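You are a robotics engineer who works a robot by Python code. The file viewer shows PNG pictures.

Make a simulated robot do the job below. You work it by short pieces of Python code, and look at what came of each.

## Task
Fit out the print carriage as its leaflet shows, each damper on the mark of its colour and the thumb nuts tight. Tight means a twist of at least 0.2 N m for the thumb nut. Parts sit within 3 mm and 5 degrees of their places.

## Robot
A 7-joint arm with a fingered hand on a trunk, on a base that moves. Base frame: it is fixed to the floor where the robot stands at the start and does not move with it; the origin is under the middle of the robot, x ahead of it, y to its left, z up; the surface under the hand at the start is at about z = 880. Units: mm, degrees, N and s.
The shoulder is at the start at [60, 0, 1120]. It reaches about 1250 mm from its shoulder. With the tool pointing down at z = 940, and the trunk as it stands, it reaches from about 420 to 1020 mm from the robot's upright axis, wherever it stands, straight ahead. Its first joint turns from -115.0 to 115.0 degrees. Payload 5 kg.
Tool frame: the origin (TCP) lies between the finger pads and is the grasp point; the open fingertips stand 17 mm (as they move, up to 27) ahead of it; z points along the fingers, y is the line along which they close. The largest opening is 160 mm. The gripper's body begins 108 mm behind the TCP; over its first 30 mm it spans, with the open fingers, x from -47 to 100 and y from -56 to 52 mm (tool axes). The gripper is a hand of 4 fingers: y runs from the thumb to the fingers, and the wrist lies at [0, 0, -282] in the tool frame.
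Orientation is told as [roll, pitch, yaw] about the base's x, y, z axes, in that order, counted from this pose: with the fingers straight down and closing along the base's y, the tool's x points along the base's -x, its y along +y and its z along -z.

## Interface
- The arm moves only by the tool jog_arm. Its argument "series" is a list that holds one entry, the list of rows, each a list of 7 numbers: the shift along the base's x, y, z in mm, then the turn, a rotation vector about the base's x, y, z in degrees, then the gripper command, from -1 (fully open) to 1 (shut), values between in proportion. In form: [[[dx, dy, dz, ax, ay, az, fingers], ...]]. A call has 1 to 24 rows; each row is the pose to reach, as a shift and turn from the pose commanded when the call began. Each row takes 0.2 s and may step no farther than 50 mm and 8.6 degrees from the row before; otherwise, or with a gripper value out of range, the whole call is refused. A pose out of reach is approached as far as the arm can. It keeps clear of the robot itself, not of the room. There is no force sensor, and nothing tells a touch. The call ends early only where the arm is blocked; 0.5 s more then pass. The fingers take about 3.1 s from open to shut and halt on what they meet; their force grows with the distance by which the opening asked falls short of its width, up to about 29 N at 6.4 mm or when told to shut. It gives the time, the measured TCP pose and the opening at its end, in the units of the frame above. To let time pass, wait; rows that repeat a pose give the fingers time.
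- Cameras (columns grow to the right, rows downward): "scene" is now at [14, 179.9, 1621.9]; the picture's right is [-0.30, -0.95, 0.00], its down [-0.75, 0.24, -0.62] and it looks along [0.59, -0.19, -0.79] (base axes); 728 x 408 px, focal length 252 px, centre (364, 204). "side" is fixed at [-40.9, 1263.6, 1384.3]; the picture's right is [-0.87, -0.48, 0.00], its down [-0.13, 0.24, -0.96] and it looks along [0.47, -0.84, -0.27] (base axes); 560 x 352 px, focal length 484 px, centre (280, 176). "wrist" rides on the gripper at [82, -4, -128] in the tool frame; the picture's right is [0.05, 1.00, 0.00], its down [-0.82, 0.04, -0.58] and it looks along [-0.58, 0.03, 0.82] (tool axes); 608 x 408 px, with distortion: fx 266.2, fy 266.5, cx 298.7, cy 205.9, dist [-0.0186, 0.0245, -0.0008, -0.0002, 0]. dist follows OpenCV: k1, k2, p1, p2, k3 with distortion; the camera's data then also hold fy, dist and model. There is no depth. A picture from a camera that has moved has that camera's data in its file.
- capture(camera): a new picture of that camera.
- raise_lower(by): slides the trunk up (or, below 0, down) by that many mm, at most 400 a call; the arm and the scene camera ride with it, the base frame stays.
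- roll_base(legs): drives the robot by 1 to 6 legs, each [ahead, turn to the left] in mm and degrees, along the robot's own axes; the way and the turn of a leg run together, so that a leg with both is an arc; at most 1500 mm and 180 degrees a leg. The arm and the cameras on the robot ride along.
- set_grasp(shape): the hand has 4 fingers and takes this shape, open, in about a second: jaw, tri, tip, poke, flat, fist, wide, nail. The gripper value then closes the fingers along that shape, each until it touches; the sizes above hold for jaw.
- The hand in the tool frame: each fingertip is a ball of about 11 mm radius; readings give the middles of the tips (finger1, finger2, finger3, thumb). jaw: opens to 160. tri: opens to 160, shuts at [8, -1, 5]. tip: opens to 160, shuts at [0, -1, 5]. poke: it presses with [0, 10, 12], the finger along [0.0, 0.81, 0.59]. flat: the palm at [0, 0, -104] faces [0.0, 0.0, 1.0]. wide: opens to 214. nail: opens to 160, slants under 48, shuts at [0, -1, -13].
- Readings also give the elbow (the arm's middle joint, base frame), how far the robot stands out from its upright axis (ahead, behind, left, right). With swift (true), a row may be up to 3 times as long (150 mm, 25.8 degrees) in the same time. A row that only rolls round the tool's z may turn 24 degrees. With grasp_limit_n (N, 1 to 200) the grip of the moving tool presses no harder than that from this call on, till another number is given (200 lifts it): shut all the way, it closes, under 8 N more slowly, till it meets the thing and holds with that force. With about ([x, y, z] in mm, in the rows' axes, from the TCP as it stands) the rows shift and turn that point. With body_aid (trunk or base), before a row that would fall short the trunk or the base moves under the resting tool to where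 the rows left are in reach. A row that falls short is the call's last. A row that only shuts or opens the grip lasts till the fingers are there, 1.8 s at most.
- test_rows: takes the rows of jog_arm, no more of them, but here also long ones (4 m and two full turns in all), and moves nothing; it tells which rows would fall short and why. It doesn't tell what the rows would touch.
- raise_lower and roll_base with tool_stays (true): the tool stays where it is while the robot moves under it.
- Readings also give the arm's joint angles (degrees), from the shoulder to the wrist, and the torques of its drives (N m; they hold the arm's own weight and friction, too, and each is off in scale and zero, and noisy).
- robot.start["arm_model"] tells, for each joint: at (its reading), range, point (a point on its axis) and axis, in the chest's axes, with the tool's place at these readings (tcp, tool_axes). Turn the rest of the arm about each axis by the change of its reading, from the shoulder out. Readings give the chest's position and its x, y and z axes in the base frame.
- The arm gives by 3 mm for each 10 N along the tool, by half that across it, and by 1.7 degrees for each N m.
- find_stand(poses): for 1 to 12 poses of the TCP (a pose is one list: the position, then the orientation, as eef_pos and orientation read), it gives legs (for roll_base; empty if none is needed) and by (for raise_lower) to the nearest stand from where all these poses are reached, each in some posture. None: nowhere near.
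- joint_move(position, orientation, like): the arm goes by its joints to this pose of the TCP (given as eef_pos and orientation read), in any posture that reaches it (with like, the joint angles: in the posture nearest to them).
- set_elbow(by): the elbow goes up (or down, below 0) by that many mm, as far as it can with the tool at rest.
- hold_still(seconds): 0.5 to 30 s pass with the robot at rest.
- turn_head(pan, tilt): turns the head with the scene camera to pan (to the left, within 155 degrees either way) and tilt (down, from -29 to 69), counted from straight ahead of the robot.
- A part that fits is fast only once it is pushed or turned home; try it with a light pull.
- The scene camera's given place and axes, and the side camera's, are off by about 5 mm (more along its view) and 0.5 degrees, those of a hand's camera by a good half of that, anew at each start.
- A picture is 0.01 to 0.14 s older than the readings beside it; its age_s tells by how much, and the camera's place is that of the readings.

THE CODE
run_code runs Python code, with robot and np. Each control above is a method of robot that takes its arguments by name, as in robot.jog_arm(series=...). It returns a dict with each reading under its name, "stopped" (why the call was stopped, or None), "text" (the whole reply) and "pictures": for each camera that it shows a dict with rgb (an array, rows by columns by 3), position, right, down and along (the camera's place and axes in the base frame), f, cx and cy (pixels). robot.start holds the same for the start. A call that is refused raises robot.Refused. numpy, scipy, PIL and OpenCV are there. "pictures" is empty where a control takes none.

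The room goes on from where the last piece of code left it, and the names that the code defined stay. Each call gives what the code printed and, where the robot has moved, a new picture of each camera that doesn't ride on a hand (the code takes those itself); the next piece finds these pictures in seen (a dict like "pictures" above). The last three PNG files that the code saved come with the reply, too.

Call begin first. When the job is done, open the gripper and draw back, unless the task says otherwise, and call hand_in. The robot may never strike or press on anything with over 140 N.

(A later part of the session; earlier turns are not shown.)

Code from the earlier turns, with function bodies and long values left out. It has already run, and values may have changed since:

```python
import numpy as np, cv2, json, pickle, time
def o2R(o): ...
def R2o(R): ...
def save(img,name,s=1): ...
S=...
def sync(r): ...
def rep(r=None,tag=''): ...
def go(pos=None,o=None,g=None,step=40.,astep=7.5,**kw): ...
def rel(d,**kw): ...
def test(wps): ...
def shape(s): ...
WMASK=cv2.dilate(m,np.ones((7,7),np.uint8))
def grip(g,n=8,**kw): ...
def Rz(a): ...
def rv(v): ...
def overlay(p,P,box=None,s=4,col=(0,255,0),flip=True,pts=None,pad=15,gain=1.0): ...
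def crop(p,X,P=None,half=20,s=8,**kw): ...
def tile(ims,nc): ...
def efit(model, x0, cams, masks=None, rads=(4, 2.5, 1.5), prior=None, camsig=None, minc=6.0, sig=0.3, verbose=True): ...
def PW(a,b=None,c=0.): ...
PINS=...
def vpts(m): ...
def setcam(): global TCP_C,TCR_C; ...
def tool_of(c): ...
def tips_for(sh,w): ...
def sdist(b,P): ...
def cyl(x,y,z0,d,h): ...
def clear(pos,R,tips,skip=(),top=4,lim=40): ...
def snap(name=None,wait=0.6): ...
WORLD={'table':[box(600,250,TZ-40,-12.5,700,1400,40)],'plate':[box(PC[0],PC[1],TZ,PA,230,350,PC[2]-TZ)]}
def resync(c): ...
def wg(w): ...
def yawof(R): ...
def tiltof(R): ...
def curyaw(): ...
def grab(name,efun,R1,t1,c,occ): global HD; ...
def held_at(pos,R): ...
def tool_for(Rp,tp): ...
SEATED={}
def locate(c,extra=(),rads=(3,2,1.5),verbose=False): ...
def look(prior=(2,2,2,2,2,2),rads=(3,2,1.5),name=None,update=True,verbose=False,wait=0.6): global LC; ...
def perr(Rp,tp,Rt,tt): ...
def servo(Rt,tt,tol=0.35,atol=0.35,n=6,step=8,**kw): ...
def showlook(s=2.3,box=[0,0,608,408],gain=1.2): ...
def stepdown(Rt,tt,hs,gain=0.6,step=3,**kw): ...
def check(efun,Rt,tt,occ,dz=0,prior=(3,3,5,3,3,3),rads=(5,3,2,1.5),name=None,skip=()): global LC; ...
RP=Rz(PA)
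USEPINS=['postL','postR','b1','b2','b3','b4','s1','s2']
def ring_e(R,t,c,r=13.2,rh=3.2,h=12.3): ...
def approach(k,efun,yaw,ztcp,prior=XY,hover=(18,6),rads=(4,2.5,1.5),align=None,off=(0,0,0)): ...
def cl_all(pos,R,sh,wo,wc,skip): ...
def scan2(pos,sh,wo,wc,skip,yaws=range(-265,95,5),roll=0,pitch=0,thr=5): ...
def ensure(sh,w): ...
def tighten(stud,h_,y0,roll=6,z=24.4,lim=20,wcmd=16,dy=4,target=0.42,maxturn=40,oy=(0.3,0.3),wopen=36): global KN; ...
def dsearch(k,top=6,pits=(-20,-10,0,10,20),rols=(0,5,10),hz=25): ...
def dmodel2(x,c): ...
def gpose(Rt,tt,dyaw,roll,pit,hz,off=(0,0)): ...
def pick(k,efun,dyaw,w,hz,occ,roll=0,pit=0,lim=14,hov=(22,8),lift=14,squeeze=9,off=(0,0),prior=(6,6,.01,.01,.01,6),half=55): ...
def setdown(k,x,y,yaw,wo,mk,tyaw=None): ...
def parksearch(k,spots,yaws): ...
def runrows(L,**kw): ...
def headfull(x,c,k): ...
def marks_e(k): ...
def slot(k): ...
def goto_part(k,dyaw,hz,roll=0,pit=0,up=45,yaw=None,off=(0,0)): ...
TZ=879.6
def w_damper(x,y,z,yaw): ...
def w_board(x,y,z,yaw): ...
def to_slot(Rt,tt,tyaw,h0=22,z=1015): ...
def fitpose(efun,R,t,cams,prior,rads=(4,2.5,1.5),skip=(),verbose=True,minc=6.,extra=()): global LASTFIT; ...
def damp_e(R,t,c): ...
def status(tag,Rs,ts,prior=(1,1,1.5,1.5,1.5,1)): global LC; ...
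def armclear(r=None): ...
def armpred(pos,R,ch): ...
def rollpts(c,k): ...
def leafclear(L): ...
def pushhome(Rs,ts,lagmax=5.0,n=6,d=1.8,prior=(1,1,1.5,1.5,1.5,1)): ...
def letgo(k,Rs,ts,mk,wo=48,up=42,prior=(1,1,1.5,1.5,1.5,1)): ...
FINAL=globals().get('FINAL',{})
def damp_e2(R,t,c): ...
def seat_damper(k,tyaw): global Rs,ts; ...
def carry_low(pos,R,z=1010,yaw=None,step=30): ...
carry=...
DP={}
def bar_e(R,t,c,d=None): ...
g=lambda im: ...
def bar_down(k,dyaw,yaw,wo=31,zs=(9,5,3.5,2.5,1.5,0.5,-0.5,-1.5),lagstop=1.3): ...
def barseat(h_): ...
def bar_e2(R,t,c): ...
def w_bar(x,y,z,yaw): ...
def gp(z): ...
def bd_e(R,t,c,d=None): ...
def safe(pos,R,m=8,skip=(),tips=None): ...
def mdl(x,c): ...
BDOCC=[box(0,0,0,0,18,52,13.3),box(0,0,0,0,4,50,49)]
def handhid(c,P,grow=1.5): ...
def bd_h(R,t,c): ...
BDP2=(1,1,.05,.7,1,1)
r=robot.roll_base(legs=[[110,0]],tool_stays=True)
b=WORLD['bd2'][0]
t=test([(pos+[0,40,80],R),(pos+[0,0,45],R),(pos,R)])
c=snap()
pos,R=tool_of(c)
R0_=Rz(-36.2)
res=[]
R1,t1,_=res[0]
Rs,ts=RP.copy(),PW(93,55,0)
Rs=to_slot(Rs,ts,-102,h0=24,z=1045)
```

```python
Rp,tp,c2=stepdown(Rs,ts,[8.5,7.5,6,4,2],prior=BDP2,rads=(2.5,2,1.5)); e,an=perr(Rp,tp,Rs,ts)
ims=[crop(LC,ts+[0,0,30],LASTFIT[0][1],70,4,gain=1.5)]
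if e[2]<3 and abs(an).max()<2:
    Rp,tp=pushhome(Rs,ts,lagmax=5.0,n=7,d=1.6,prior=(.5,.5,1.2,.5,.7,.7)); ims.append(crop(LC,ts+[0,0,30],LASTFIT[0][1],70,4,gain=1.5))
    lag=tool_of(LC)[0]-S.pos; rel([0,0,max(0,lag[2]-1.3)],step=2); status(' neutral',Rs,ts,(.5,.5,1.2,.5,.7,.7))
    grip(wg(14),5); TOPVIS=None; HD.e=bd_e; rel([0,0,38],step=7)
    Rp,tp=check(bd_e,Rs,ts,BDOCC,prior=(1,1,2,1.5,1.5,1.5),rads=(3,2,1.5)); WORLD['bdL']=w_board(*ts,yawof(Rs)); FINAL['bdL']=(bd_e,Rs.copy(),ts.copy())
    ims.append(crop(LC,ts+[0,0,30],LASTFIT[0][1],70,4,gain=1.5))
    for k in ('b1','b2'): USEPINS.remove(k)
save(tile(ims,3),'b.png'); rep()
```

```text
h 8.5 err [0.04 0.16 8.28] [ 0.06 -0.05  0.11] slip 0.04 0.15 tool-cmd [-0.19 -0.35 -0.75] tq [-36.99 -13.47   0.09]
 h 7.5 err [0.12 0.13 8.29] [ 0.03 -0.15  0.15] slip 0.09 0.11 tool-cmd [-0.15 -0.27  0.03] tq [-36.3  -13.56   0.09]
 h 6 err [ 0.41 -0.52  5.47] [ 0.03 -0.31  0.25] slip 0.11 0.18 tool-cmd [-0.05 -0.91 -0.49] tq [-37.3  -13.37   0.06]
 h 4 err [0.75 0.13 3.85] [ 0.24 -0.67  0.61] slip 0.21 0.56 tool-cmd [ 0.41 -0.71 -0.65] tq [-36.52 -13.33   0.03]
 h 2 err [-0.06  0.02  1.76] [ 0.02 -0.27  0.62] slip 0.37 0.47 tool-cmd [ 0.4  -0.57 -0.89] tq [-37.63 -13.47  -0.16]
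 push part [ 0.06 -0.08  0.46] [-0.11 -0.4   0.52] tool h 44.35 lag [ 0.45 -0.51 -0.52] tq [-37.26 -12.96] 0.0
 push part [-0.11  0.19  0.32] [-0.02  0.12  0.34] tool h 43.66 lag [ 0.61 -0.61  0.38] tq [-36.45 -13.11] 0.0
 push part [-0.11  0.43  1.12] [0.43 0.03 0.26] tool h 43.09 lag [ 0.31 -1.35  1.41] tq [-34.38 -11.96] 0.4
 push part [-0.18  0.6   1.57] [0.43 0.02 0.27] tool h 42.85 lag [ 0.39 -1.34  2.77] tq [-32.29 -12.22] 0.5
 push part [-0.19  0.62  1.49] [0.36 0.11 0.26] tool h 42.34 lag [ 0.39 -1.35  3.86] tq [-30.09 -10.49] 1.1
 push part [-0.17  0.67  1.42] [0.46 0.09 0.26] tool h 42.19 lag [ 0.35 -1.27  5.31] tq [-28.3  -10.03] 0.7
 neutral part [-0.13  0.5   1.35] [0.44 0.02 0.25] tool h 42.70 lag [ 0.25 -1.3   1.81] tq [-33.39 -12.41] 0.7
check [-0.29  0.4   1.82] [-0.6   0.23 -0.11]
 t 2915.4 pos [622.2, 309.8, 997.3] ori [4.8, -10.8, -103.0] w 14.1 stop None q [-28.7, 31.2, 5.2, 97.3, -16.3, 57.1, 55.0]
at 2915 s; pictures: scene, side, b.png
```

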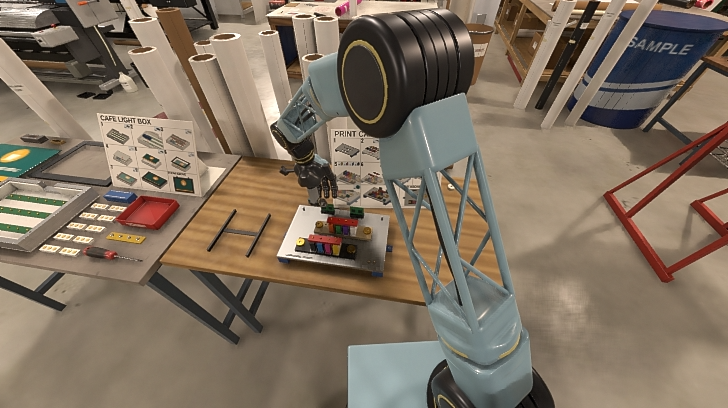

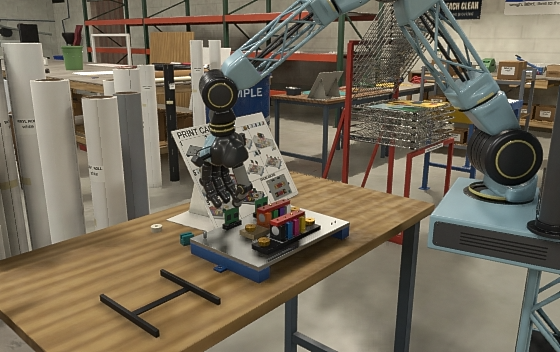

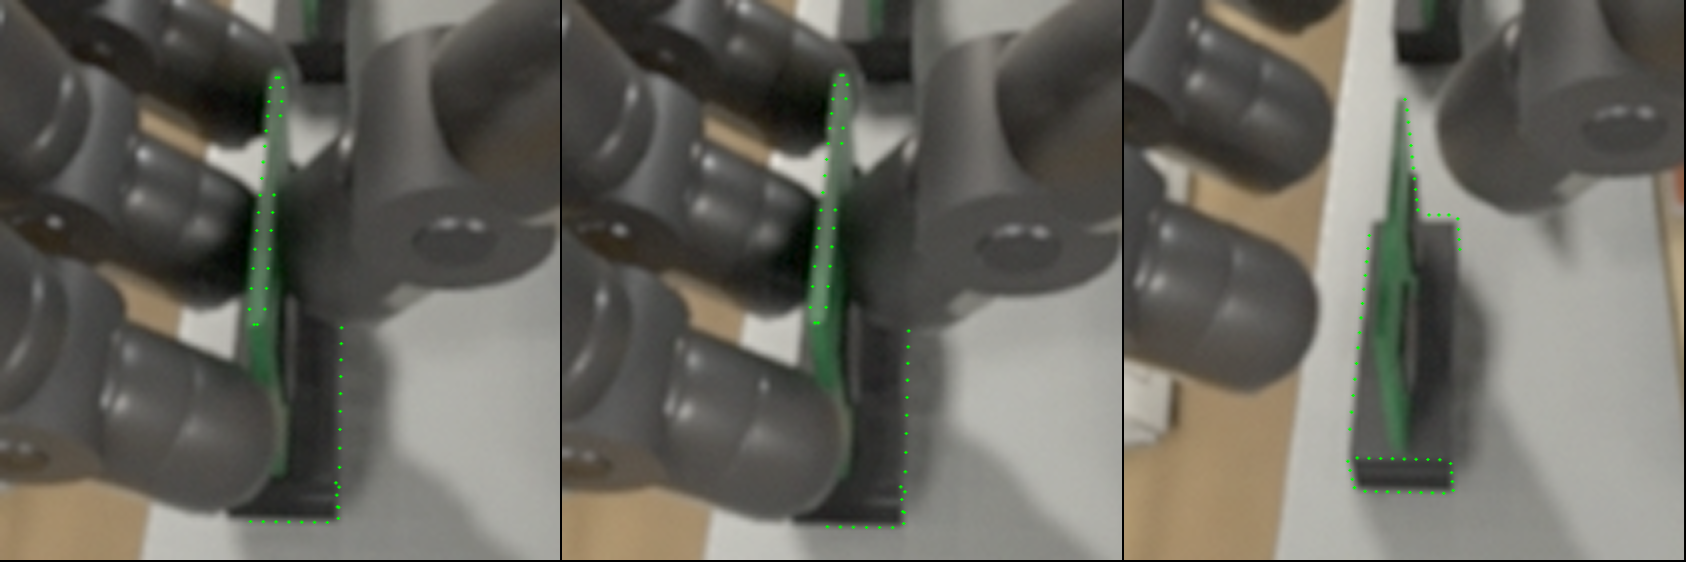

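```python
go([590,320,1050],[0,0,-102]); shape('wide'); CD=[]
def view(T,yaw,pit,d,lat=0):
    R=o2R([0,0,yaw])@rv([0,pit,0]); ax=R@TCR_C[:,2]; cam=np.array(T)-ax*d; pos=cam-R@TCP_C+R@[0,lat,0]; return pos,R
for T,yaw,pit,d in [(PW(93,55,20),-50,-20,235),(PW(93,55,20),-12,-20,250),(PW(93,-55,20),0,-10,260),(PW(93,-55,20),45,-20,235),(PW(93,-55,20),70,-25,240),(PW(93,55,20),-102,-25,240)]:
    pos,R=view(T,yaw,pit,d)
    try: print(yaw,pos,safe(pos,R,m=12),armpred(pos,R,S.last['chest position']))
    except RuntimeError as ex: print(yaw,'skip',ex); continue
    t=test([(pos,R)])
    if 'short' in t: print('skip reach',t[:200]); continue
    carry(pos,R,z=1050,yaw=yaw); c=snap(wait=0.7); c['mask']=WMASK; CD.append(locate(c))
ims=[]
for k in ('bdL','bdR'):
    _,Rq,tq=FINAL[k]; Rp,tp=fitpose(bd_e,Rq,tq,CD,(1,1,2,1,1,1),rads=(3,2,1.5),skip=[k],verbose=False); print(k,*perr(Rp,tp,Rq,tq),[len(l[1]) for l in LASTFIT]); DP[k]=(Rp,tp)
    ims+=[crop(c,tq+[0,0,22],l[1],48,3.2,gain=1.4) for c,l in zip(CD,LASTFIT)]
save(tile(ims,len(CD)),'b.png'); go([S.pos[0],S.pos[1],1050]); rep()
```

```text
-50 skip too near: [(8.6, 'bar_blk', 3), (10.8, 'pink', 3), (14.6, 'blue', 3), (18.2, 'yellow', 3)]
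-12 skip too near: [(7.5, 'bar_tan', 3), (7.5, 'white', 3), (19.4, 'purple', 3), (36.1, 'green', 3)]
0 [ 520.11  198.05 1007.25] [(22.7, 'bar_blk', 0), (25.8, 'blue', 0), (31.4, 'bar_tan', 1), (32.1, 'black', 0)] (506, 318.7)
45 [550.33 149.22 978.17] [(12.4, 'bar_blk', 1), (19.8, 'nut_sKR', 0), (21.1, 'yellow', 1), (24.8, 'pin_sKR', 0)] (470, 276.4)
70 [573.36 125.75 974.39] [(20.5, 'leaflet', 3), (36.2, 'bar_tan', 2), (39.1, 'white', 2)] (510, 220.9)
-102 [639.61 381.63 974.39] [(33.3, 'leaflet', 2)] (810, 230.4)
bdL [-0.56 -0.67  0.77] [-0.76  1.23 -0.39] [46, 80, 55, 65]
bdR [-0.63 -0.49  0.58] [-0.6   0.96 -0.28] [52, 52, 43, 76]
 t 2944.8 pos [640.8, 382.8, 1050.9] ori [0.4, -24.5, -101.7] w 213.5 stop None q [-32.1, 42.3, 11.0, 73.2, -22.2, 85.9, 58.8]
at 2945 s; pictures: scene, side, b.png
```

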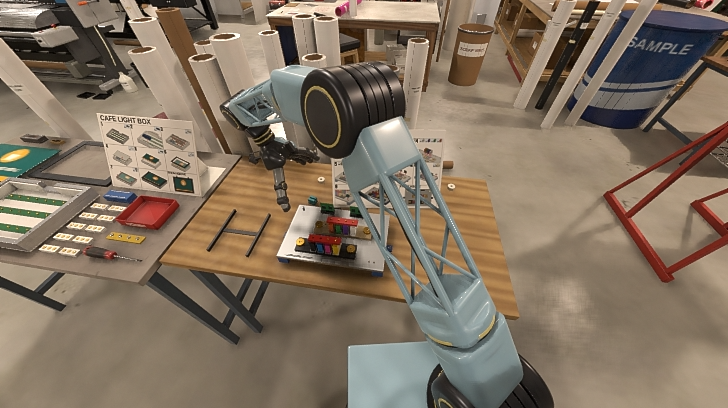

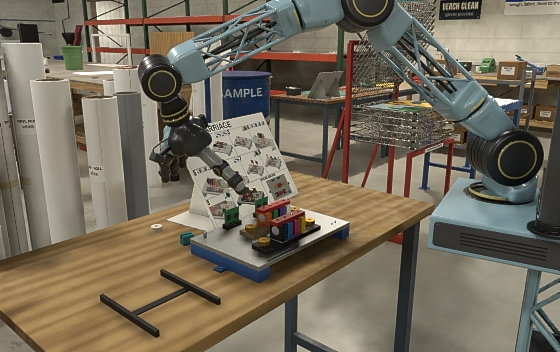

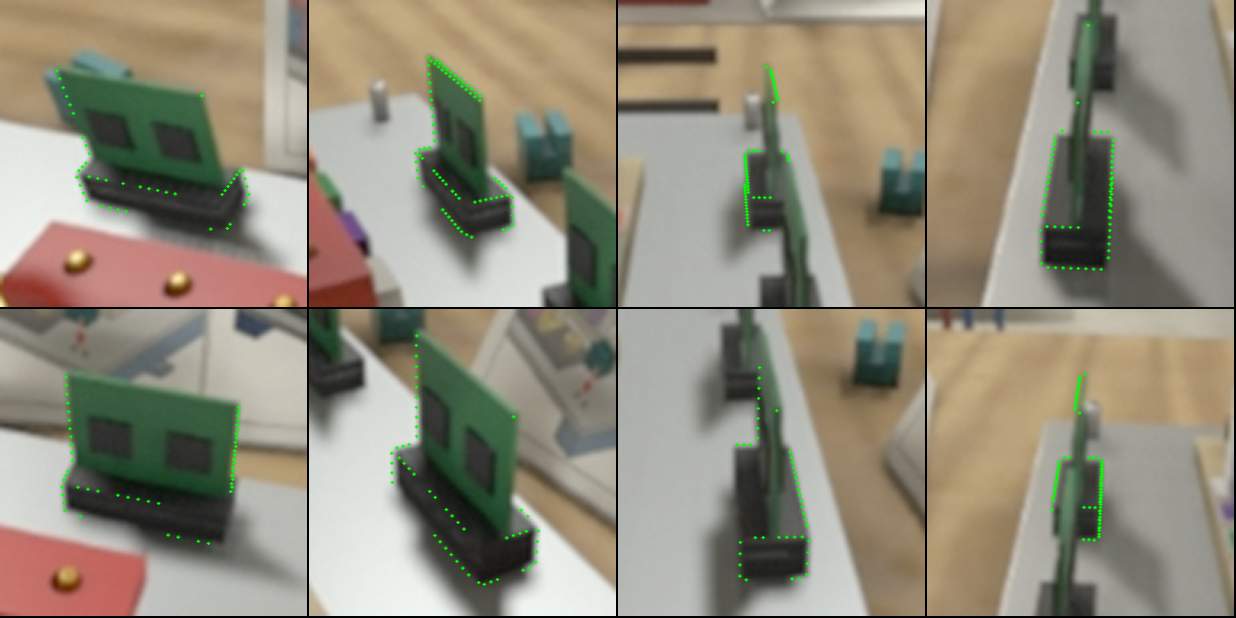

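```python
for k in ('bdL','bdR'): SEATED[k]=(bd_e,)+DP[k]
def rng(o): return [(y,c_) for y,c_,*_ in o if y%15==0]
for k in ('w1','w2'):
    t=WORLD[k][0]['t']; print(k,t,rng(scan2([t[0],t[1],TZ+20],'tip',42,27,(k,'table'),thr=8)))
    print('   arm',armpred(np.array([t[0],t[1],TZ+20]),o2R([0,0,0]),S.last['chest position']))
for p in ('postL','postR'):
    print(p,rng(scan2(PW(*PINS[p][:2],20.5),'tip',40,27,('plate','pin_'+p),thr=8)))
import inspect
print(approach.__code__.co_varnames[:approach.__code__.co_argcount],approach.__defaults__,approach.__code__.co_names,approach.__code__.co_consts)
```

```text
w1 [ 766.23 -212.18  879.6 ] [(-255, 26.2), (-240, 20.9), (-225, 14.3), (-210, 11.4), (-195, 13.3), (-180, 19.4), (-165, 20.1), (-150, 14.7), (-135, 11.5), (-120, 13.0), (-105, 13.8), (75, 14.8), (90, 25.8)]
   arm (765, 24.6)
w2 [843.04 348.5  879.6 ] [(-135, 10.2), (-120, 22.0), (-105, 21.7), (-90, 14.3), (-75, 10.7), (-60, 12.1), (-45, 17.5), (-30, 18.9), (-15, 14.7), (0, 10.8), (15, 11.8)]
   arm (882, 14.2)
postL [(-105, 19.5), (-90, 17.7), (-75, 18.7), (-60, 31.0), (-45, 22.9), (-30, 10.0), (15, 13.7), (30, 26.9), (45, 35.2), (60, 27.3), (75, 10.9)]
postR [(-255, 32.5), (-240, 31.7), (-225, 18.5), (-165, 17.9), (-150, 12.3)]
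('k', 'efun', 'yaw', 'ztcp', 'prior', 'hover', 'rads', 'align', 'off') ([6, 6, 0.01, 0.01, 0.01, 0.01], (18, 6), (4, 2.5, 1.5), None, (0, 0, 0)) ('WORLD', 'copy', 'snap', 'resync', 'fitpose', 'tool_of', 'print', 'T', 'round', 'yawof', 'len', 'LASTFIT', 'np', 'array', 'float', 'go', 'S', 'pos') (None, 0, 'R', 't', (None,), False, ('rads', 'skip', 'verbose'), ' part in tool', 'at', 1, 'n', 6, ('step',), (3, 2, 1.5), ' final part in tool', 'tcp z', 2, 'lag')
at 2945 s; pictures: none, as the robot has not moved
```

```python
go([620,420,1050],[0,0,-110]); r=robot.raise_lower(by=110,tool_stays=True); sync(r); ensure('tip',44); grip(wg(44),5)
t=WORLD['w2'][0]['t']; R=o2R([0,0,-110]); print(armpred(np.r_[t[:2],TZ+20],R,S.last['chest position']),S.last['chest position'])
CB=[]
for P in ([780,420,1000],[840,385,965],[843,350,945]):
    safe(P,R); go(P,R,step=20); print(S.last['eef_pos'],armclear()); CB.append(snap())
def mdl(x,c):
    m=ring_e(np.eye(3),np.r_[x[:2],TZ],c,*x[2:]); return m
x,cc,sd,E=efit(mdl,[t[0],t[1],15,4.7,14],CB,[c['mask'] for c in CB],prior=[3,3,1,1,1.5],camsig=(0.6,0.08)); print(x,sd)
save(tile([crop(c,np.r_[x[:2],TZ+8],vpts(mdl(x,c)),40,6,gain=1.1) for c in cc],3),'a.png')
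```

```text
(881, 15.0) [-25.1, 1.2, 1231.5]
[779.8, 419.9, 1004.2] 144.9
[839.6, 386.3, 967.5] 85.2
[843.3, 350.3, 946.8] 45.6
fit n [34, 65, 66] med [0.07, 0.08, 0.05]
[843.25 347.89  14.92   4.43  13.54] [0.4  0.46 0.05 0.05 0.2 ]
at 2960 s; pictures: scene, side, a.png
```

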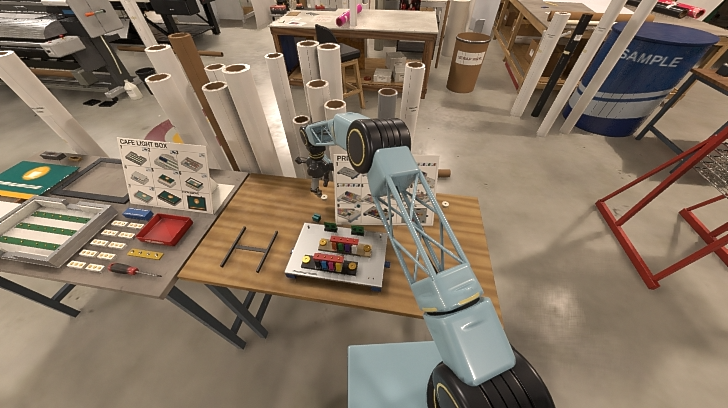

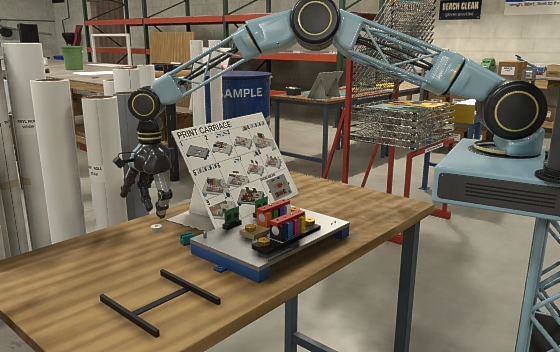

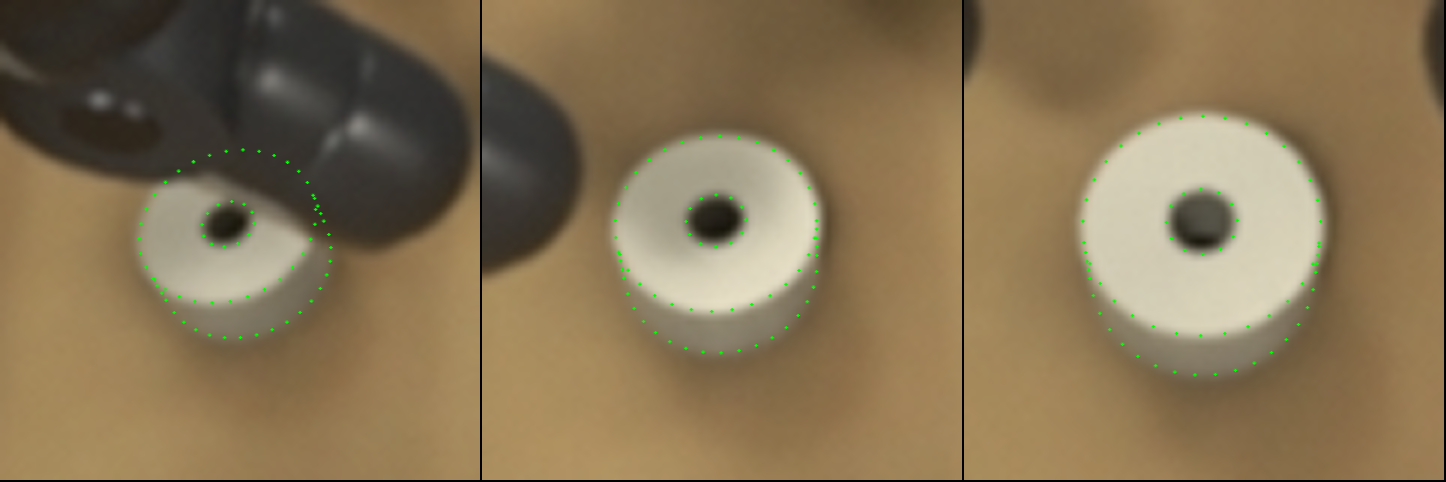

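```python
def rol_e(R,t,c): return ring_e(R,t,c,14.92,4.43,13.7)
ROCC=[cyl(0,0,0,30,14)]
WORLD['w2']=[cyl(x[0],x[1],TZ,30,14)]; b=WORLD['w2'][0]
pos,R=gpose(b['R'],b['t'],-110,3,-8,15.3); print(cl_all(pos,R,'tip',44,27,('w2','table')),cl_all(pos,R,'tip',44,27,('w2',)),armpred(pos,R,S.last['chest position']),test([(pos+[0,0,40],R),(pos,R)]))
go(pos+[0,0,42],R,astep=3); print(armclear())
R1,t1=pick('w2',rol_e,-110,30,15.3,ROCC,roll=3,pit=-8,lim=13,prior=(6,6,.01,.01,.01,.01),lift=16); rep(); print(armclear())
```

```text
(40, '', 0) (3.0, 'table', 3) (898, 49.7) every row is in reach
fingertips at the last pose, as now bent (base frame): [[971.0, 336.0, 918.0], [873.0, 337.0, 897.0], [950.0, 280.0, 927.0], [810.0, 360.0, 896.0]]
69.1
 at [842.82 348.16 879.6 ] -0.0 n 67
 at [842.42 347.19 879.6 ] -0.0 n 65
 at [843.1  346.81 879.6 ] 0.0 n 66
 grip pose err [ 0.14 -0.33 -1.88]
 grip pose err [-0.18  0.28 -1.01]
grip 28.3 [[30.0, 99.3, 3.1], [-0.2, 19.9, 5.0], [-30.4, 97.9, 4.1], [-0.3, -26.2, 3.2]]
in hand [ 2.52 -2.4  20.01] tilt [0.37 0.45] yaw 0.0
lifted  [ 1.89 -1.85 23.3 ] tilt [ 1.77 14.94] yaw 0.1 20.6
 t 2971.6 pos [843.5, 347.9, 913.6] ori [3.3, -8.2, -110.6] w 20.6 stop None q [-22.2, 67.4, 9.1, 52.8, -18.2, 64.9, 54.5]
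54.7
at 2972 s; pictures: scene, side, b.png
```

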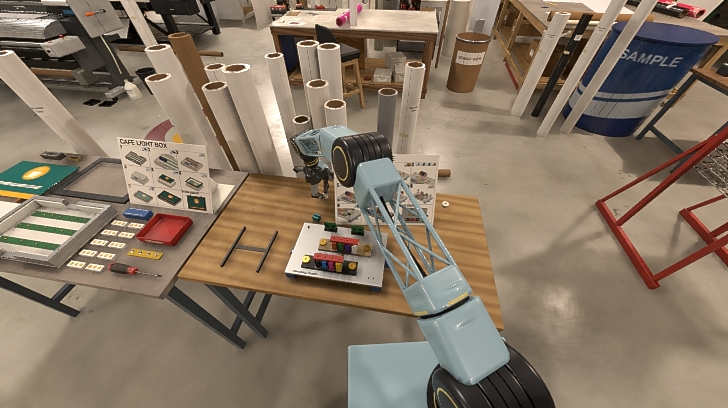

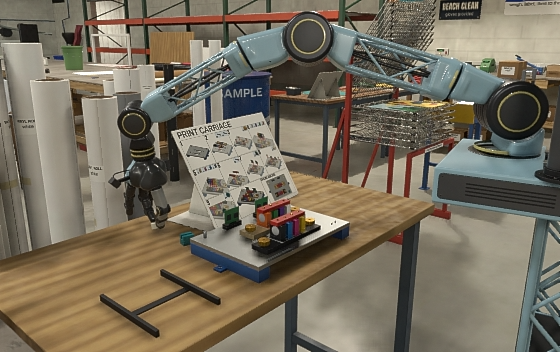

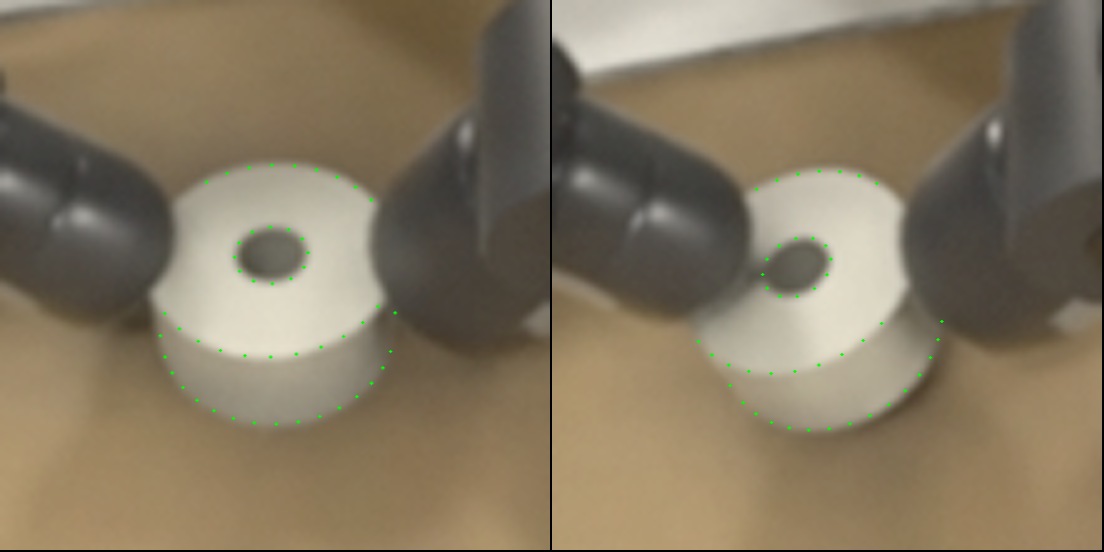

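```python
ims=[]
c=snap(); ims.append(crop(c,t1+[0,0,8],None,55,4,gain=1.2)); print(S.last['fingertips'])
for d in (4,4,3):
    rel([0,0,-d],step=2); c=snap(wait=0.5); ims.append(crop(c,t1+[0,0,0],None,55,4,gain=1.2)); print(S.last['eef_pos'],S.last['gripper_width'],c['tq'][[1,3]])
grip(wg(44),4); rel([0,0,22],step=6); c=snap()
R1,t1=fitpose(rol_e,np.eye(3),np.array([842.5,347.5,TZ]),[c],(8,8,.01,.01,.01,.01),rads=(8,5,3,1.5),skip=[],verbose=True); print(t1)
ims.append(crop(c,t1+[0,0,8],LASTFIT[0][1],55,4,gain=1.2)); save(tile(ims,3),'b.png')
```

```text
[[29.9, 122.9, -13.4], [0.0, 20.0, 5.9], [-29.6, 123.6, -13.0], [0.0, -23.5, 4.3]]
[843.3, 346.9, 910.0] 21.8 [-52.16 -14.74]
[842.8, 348.1, 906.5] 21.2 [-52.   -14.96]
[843.1, 348.1, 902.7] 21.5 [-49.19 -13.6 ]
fit n [66] med [0.06]
  d [ 0.49 -2.4  -0.    0.   -0.   -0.  ] sd [0.04 0.05 0.01 0.01 0.01 0.01]
[842.99 345.1  879.6 ]
at 2979 s; pictures: scene, side, b.png
```

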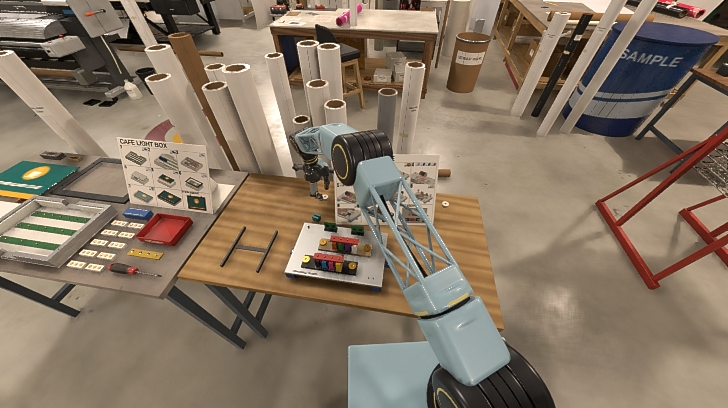

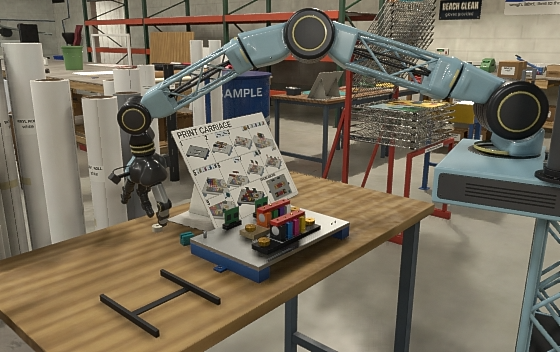

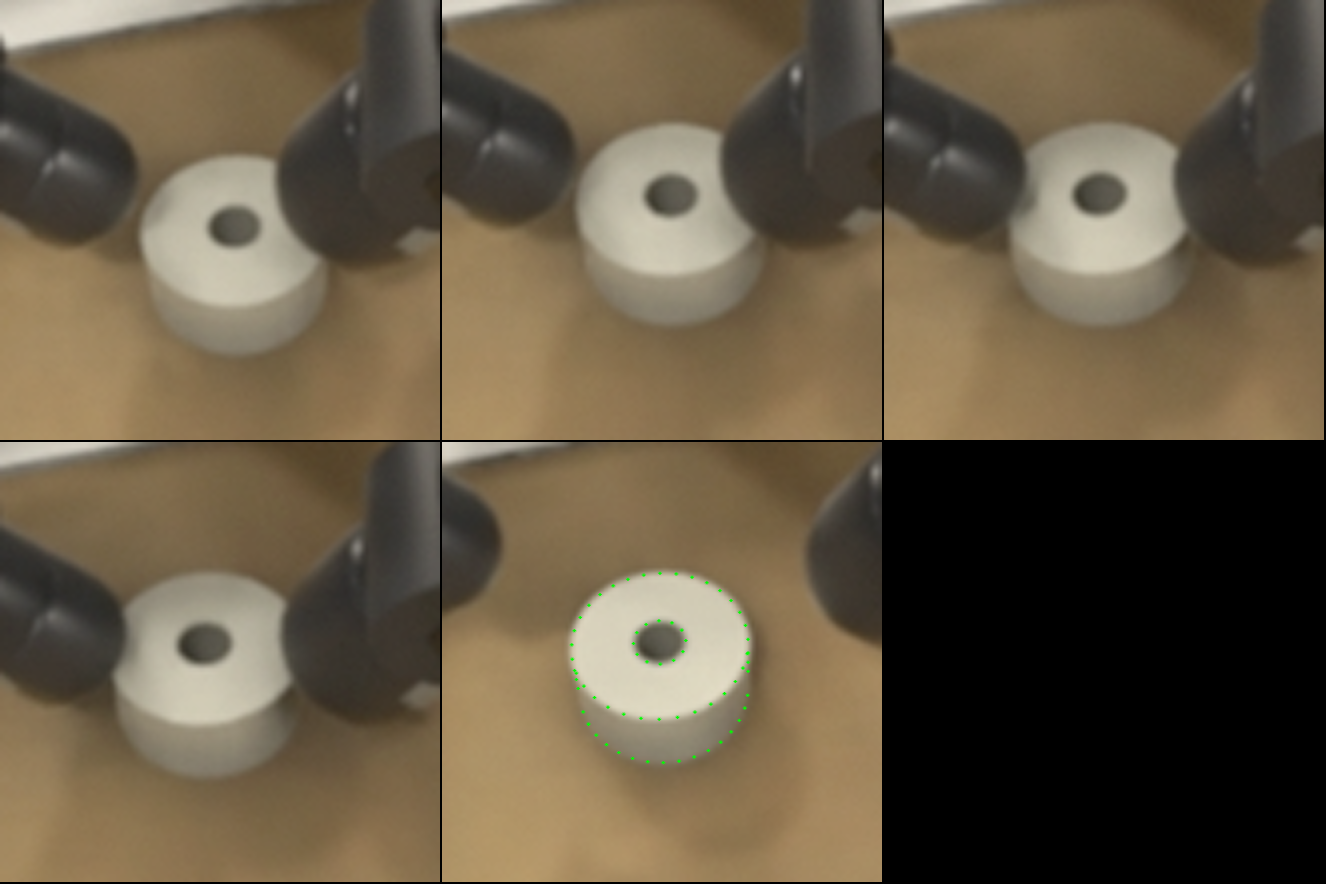

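```python
WORLD['w2']=[cyl(t1[0],t1[1],TZ,30,14)]
def ntips(w,sq=False):
    t=tips_for('nail',w)
    if sq: t[0,1:]=99,3; t[2,1:]=99,3
    return t
def ncl(pos,R,wo,wc,skip): return min([(clear(np.array(pos,float),R,t,skip=skip,top=1) or [(40,'',0)])[0] for t in (ntips(wo),ntips(wc),ntips(wc,True))])
for k in ('w2','w1'):
    t=WORLD[k][0]['t']
    print(k,[(y,*ncl(t+[0,0,-1],o2R([0,0,y])@rv([0,pit,0]),40,27,(k,'table'))[:2]) for pit in ((-6,) if k=='w2' else (0,)) for y in range(-255,100,15) if ncl(t+[0,0,-1],o2R([0,0,y])@rv([0,pit,0]),40,27,(k,'table'))[0]>7])
for p in ('postL','postR'):
  for pit in (0,-6):
    o=[]
    for y in range(-255,100,15):
        pos=PW(*PINS[p][:2],0); R=o2R([0,0,y])@rv([0,pit,0]); c1=ncl(pos,R,38,27,('plate','pin_'+p))
        idle=min(sdist(WORLD['plate'][0],(ntips(27,True)[[0,2]]@R.T+pos)).min()-12,40)
        if min(c1[0],idle)>5: o.append((y,c1[0],c1[1],round(idle)))
    print(p,pit,o)
```

```text
w2 [(-135, 12.9, 'leaflet'), (-120, 33.1, 'leaflet'), (-105, 36.2, 'leaflet'), (-90, 28.8, 'leaflet'), (-75, 23.5, 'leaflet'), (-60, 21.0, 'leaflet'), (-45, 13.2, 'leaflet')]
w1 [(-255, 25.1, 'leaflet'), (-240, 25.1, 'leaflet'), (-225, 21.4, 'leaflet'), (-210, 15.6, 'leaflet'), (-195, 11.9, 'leaflet'), (-180, 11.6, 'leaflet'), (-165, 14.7, 'leaflet'), (-150, 21.0, 'leaflet'), (-135, 16.9, 'leaflet'), (-120, 16.0, 'leaflet'), (-105, 19.8, 'leaflet'), (75, 15.5, 'leaflet'), (90, 25.1, 'leaflet')]
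postL 0 [(-105, 8.2, 'sens', 40), (-90, 5.2, 'sens', 40), (-75, 7.4, 'sens', 40), (-60, 18.4, 'tan', 40), (-45, 14.9, 'tan', 40), (15, 9.3, 'bdL', 35), (30, 22.6, 'bdL', 14)]
postL -6 [(-105, 10.2, 'sens', 40), (-90, 7.5, 'sens', 40), (-75, 9.4, 'sens', 40), (-60, 19.7, 'tan', 40), (-45, 14.6, 'tan', 40), (-30, 7.0, 'bdL', 40), (30, 20.5, 'bdL', 14)]
postR 0 [(-240, 25.6, 'table', 5), (-225, 14.0, 'bdR', 28), (-165, 9.9, 'tan', 40)]
postR -6 [(-240, 22.4, 'table', 5), (-225, 15.6, 'bdR', 28), (-165, 9.9, 'bdR', 40)]
at 2979 s; pictures: none, as the robot has not moved
```

```python
src='''
def nail_ring(k,yaw,pit=0,wo=39,D=30,lim=6):
    b=WORLD[k][0]; tt=b['t'].copy(); I=np.eye(3); R=o2R([0,0,yaw])@rv([0,pit,0]); PR=(5,5,.01,.01,.01,.01)
    def gp(z): return tt+[0,0,12]-R@[0,-0.3,-12]+[0,0,z]
    go(gp(40),R,step=12,astep=5)
    for z in (24,17):
        c=snap(); resync(c); _,tt=fitpose(rol_e,I,tt,[c],PR,skip=[k],verbose=False); go(gp(z),R,step=7)
    for i in range(4):
        c=snap(); _,tt=fitpose(rol_e,I,tt,[c],PR,rads=(3,2,1.5),skip=[k],verbose=False); p,Rm=tool_of(c); e=Rm.T@((p-gp(17))*[1,1,0]); print(' err',e,'ring',tt)
        if abs(e[0])<0.6 and abs(e[1])<0.9 or i==3: break
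        go(S.pos+0.75*(gp(17)-p)*[1,1,0],step=4)
    off=(p-S.pos)[2]
    for z in (8,3,0.5,-1,-2,-3):
        go([S.pos[0],S.pos[1],TZ+z-off],step=4); c=snap(wait=0.5); p,Rm=tool_of(c); _,t1=fitpose(rol_e,I,tt,[c],(3,3,2,.01,.01,.01),rads=(3,2,1.5),skip=[k],verbose=False)
        print(' z',z,'tool %.2f'%(p[2]-TZ),'ring in tool',Rm.T@(t1-p),'tq',c['tq'][[1,3]])
    r=grip(wg(D-8),5,grasp_limit_n=lim); print(r['gripper_width'],r['fingertips'])
    c=snap(); R1,t1=fitpose(rol_e,I,tt,[c],[3,3,1.,3,3,.01],skip=[k],verbose=False); a=crop(c,t1+[0,0,8],LASTFIT[0][1],55,5,gain=1.1)
    grab(k,rol_e,R1,t1,c,ROCC); print('in hand',HD.t,'tilt',tiltof(R1),t1); ims=[a]
    for d in (6,10):
        rel([0,0,d],step=3); c=snap()
        R1,t1=fitpose(rol_e,*held_at(*tool_of(c)),[c],[2,2,1,3,3,.01],skip=[],verbose=False); grab(k,rol_e,R1,t1,c,ROCC); print('lifted ',HD.t,'tilt',tiltof(R1),t1,S.last['gripper_width'])
        ims.append(crop(c,t1+[0,0,8],LASTFIT[0][1],55,5,gain=1.1))
        if abs(tiltof(R1)).max()>6 or S.last['gripper_width']<D-6: print('SLIP'); break
    save(tile(ims,3),'b.png')
'''
open('h30.py','w').write(src); exec(src)
go(S.pos+[-5,45,60],step=15); ensure('nail',39); grip(wg(39),5); print(S.last['fingertips'])
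nail_ring('w2',-108,pit=-6); rep(); print(armclear())
```

```text
[[30.2, 125.6, -15.4], [-0.5, 30.3, -12.1], [-30.0, 125.5, -15.4], [-0.4, -32.3, -14.1]]
 err [ 1.29 -1.61 -0.14] ring [843.04 345.06 879.6 ]
 err [ 0.    0.19 -0.  ] ring [841.77 345.2  879.6 ]
 z 8 tool 7.44 ring in tool [ 2.4  -0.98  6.83] tq [-52.13 -14.67]
 z 3 tool 3.12 ring in tool [ 1.51 -0.94  2.01] tq [-52.6  -14.55]
 z 0.5 tool -0.44 ring in tool [ 0.93 -0.98 -0.34] tq [-51.97 -14.25]
 z -1 tool -0.67 ring in tool [ 0.85 -1.02 -0.63] tq [-50.63 -13.67]
 z -2 tool -0.85 ring in tool [ 0.79 -1.09 -0.78] tq [-49.07 -13.28]
 z -3 tool -0.26 ring in tool [ 0.72 -1.26 -0.7 ] tq [-47.59 -12.2 ]
25.6 [[29.5, 122.3, -12.7], [-0.3, 21.1, -13.1], [-29.6, 116.1, -8.5], [0.3, -26.5, -15.4]]
in hand [ 0.42 -0.98 -1.44] tilt [-0.25 -1.24] [844.89 344.23 881.16]
lifted  [ 0.53 -0.93 -1.59] tilt [-0.22 -1.35] [844.94 344.73 887.06] 24.2
lifted  [ 0.65 -0.97 -1.72] tilt [ 0.1  -0.38] [842.98 344.57 893.29] 24.2
 t 3005.1 pos [843.3, 343.3, 891.8] ori [0.3, -6.0, -108.1] w 24.2 stop None q [-20.5, 69.0, 9.8, 52.3, -15.4, 63.8, 49.8]
27.6
at 3005 s; pictures: scene, side, b.png
```

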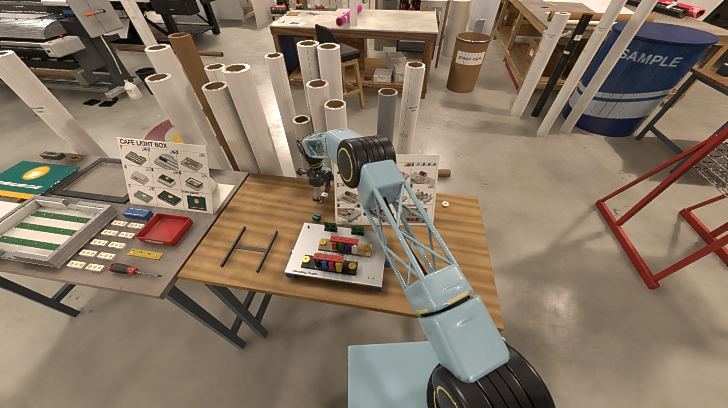

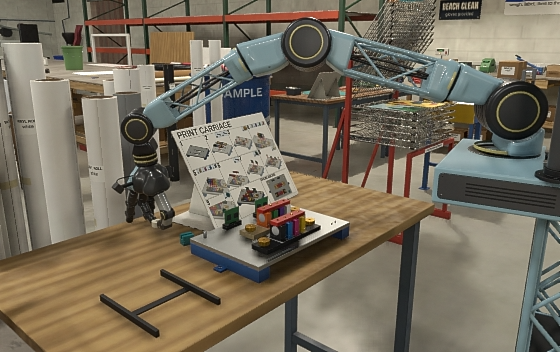

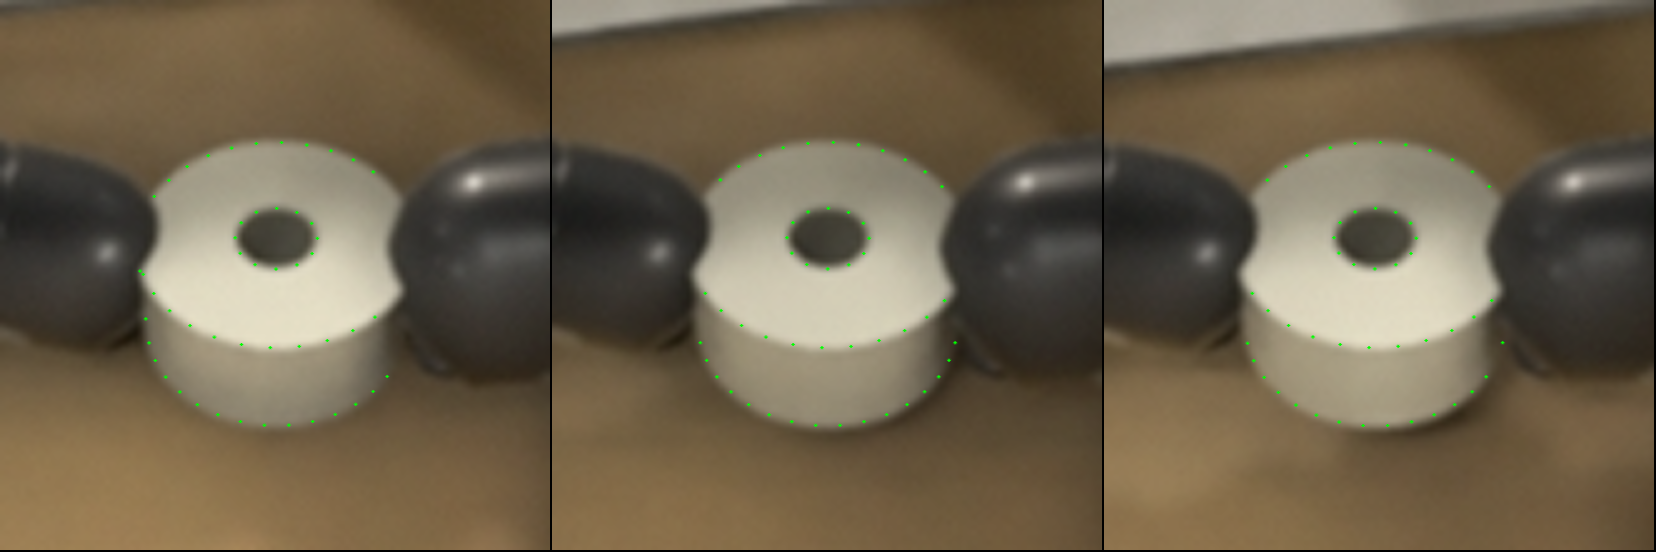

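```python
go(S.pos+[-3,12,55],step=10); go([800,410,1000],step=15); go([700,420,1020],step=20)
ts=PW(90,148,0.6); Rp,tp=held_at(S.pos,S.R); dR=Rz(-58-curyaw()); Rs=Rz(yawof(dR@Rp)); pos,R=tool_for(Rs,ts); print(R2o(R),clear(pos,R,S.last['fingertips'],top=6))
carry(pos+[0,0,36],R,z=1020,yaw=-58)
RPRI=(1,1,.4,1,1,.01)
for i in range(2):
    Rp,tp,c2=look(prior=RPRI); print(*perr(Rp,tp,Rs,ts),HD.t)
a=showlook()
Rp,tp,c2=servo(Rs,ts+[0,0,21],tol=0.3,atol=1.2,n=6,prior=(1,1,.1,.7,.7,.01)); save(a,'a.png'); save(crop(LC,ts+[0,0,22],LASTFIT[0][1],60,7,gain=1.1),'b.png'); rep()
```

```text
[ -0.04  -6.24 -58.  ] [(-0.8, 'plate', 3), (7.4, 'pin_postL', 1), (20.4, 'table', 0), (22.1, 'tan', 3), (24.8, 'nut_sTL', 3), (27.2, 'sens', 2)]
[-3.03  1.32 38.03] [-0.42  0.29 -0.22] [ 0.81 -1.03 -1.9 ]
[-3.1   1.41 38.18] [-0.39  0.36 -0.21] [ 0.9  -1.04 -2.02]
 servo err [-3.1   1.39 17.17] [-0.47  0.37 -0.21] inhand [ 0.89 -1.05 -2.02]
 servo err [ 1.05 -0.63 -1.32] [-0.42  0.33 -0.3 ] inhand [ 0.9  -1.05 -2.03]
 servo err [ 0.06 -0.26  0.04] [-0.43  0.42 -0.32] inhand [ 0.91 -1.05 -2.03]
 t 3018.0 pos [642.3, 397.5, 938.8] ori [-0.2, -6.4, -58.2] w 24.2 stop None q [-22.5, 48.7, 19.4, 92.2, -29.8, 45.6, 25.7]
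at 3018 s; pictures: scene, side, a.png, b.png
```

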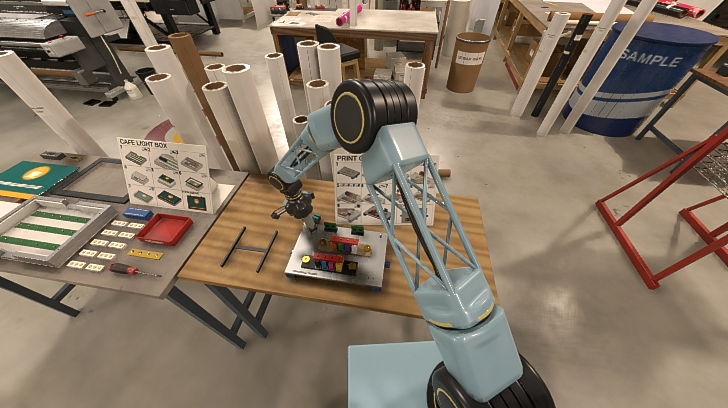

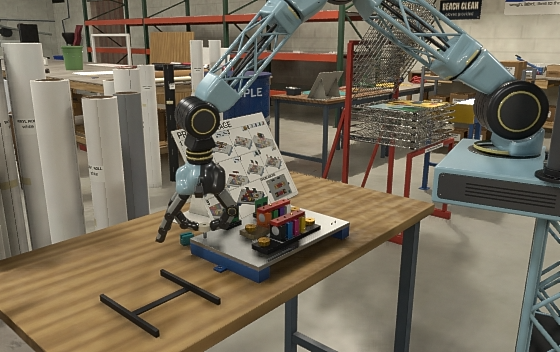

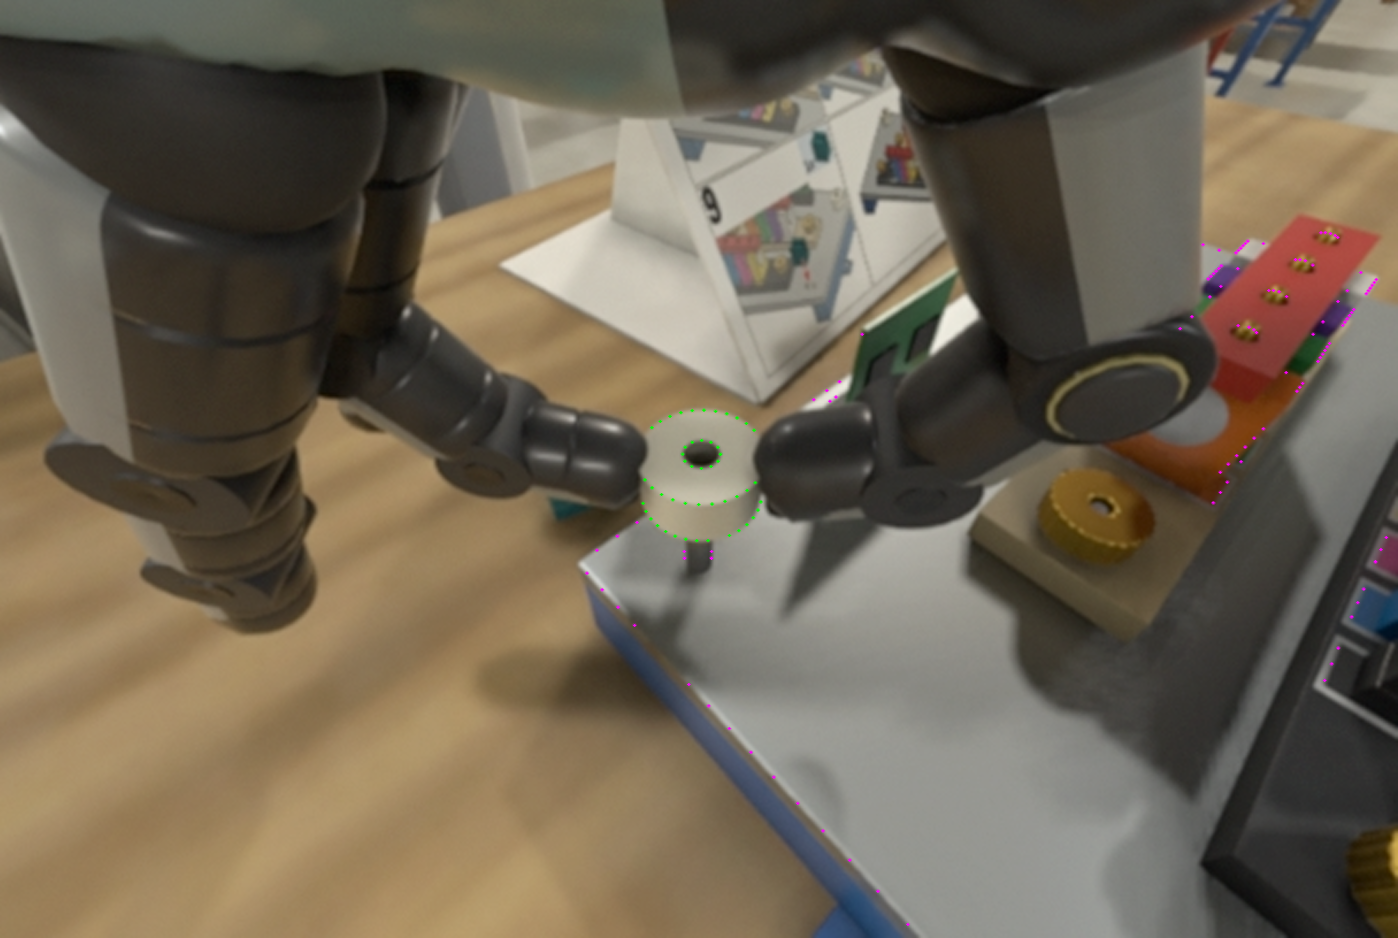

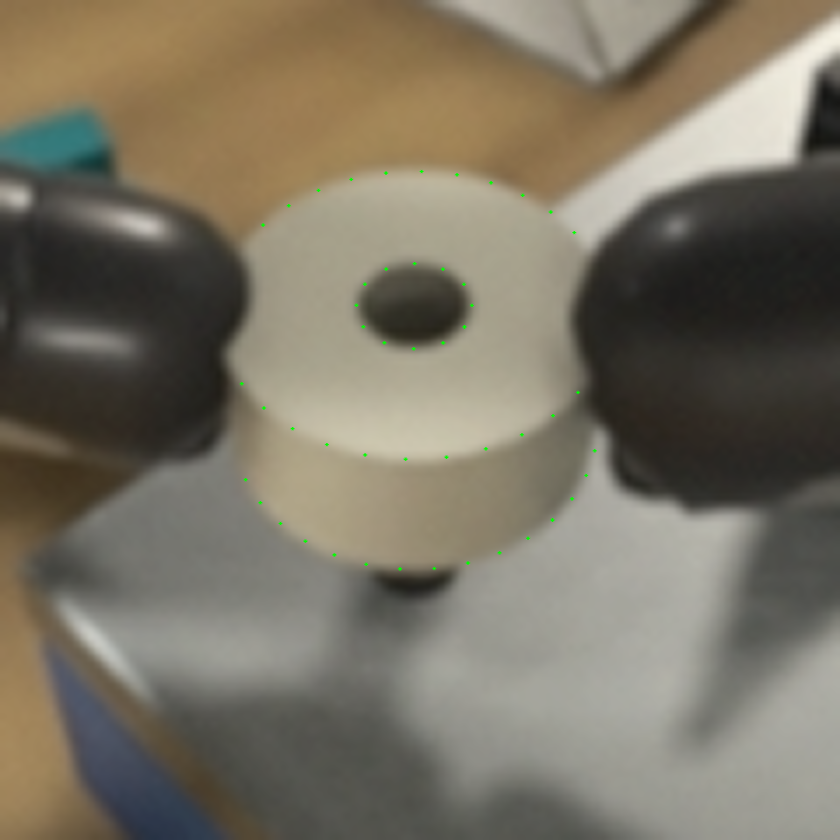

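```python
HD.t=HD.t+[-0.33,0,0.53]; RP2=(1,1,.03,.7,.7,.01)
Rp,tp,c2=servo(Rs,ts+[0,0,19.6],tol=0.3,atol=1.2,n=5,prior=RP2)
Rp,tp,c2=stepdown(Rs,ts,[18.5,17.5,16.5,15,13,10,7,4,2],prior=RP2,gain=0.5)
save(crop(LC,ts+[0,0,12],LASTFIT[0][1],60,7,gain=1.1),'b.png')
```

```text
servo err [ 0.36 -0.6   0.94] [-0.59  0.32 -0.32] inhand [ 0.52 -1.04 -1.5 ]
 servo err [0.01 0.01 0.08] [-0.57  0.22 -0.3 ] inhand [ 0.51 -1.03 -1.5 ]
 h 18.5 err [-0.05  0.27 18.36] [-0.56  0.23 -0.27] slip 0.01 0.05 tool-cmd [-1.63  0.94  0.53] tq [-42.86 -11.12  -0.15]
 h 17.5 err [ 0.28 -0.16 17.66] [-0.59  0.18 -0.29] slip 0.02 0.07 tool-cmd [-1.4   0.59  0.68] tq [-42.71 -11.76  -0.07]
 h 16.5 err [ 0.33  0.01 16.52] [-0.74 -0.01 -0.27] slip 0.05 0.27 tool-cmd [-1.2  0.7  0.7] tq [-42.55 -12.08  -0.2 ]
 h 15 err [ 0.5   0.01 15.19] [-1.2  -0.35 -0.29] slip 0.15 0.53 tool-cmd [-0.91  0.77  0.89] tq [-42.31 -12.24  -0.35]
 h 13 err [ 0.6  -0.5  12.97] [-0.65  0.07 -0.27] slip 0.20 0.71 tool-cmd [-0.64  0.01  0.85] tq [-42.79 -11.85  -0.18]
 h 10 err [ 0.07 -0.08  9.58] [-1.68 -0.91 -0.31] slip 0.45 1.46 tool-cmd [-1.01  0.64  0.43] tq [-42.58 -11.56  -0.43]
 h 7 err [ 0.15 -0.14  6.64] [-1.54 -0.7  -0.31] slip 0.04 0.24 tool-cmd [-0.9   0.55  0.07] tq [-42.91 -12.13  -0.5 ]
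 h 4 err [ 0.04 -0.06  4.57] [-0.82  0.03 -0.31] slip 0.22 0.98 tool-cmd [-0.76  0.43  0.63] tq [-43.09 -12.11  -0.53]
 h 2 err [ 0.19 -0.65  2.22] [-1.09  0.04 -0.3 ] slip 0.15 0.17 tool-cmd [-0.75 -0.37  0.85] tq [-43.14 -11.45  -0.17]
at 3030 s; pictures: scene, side, b.png
```

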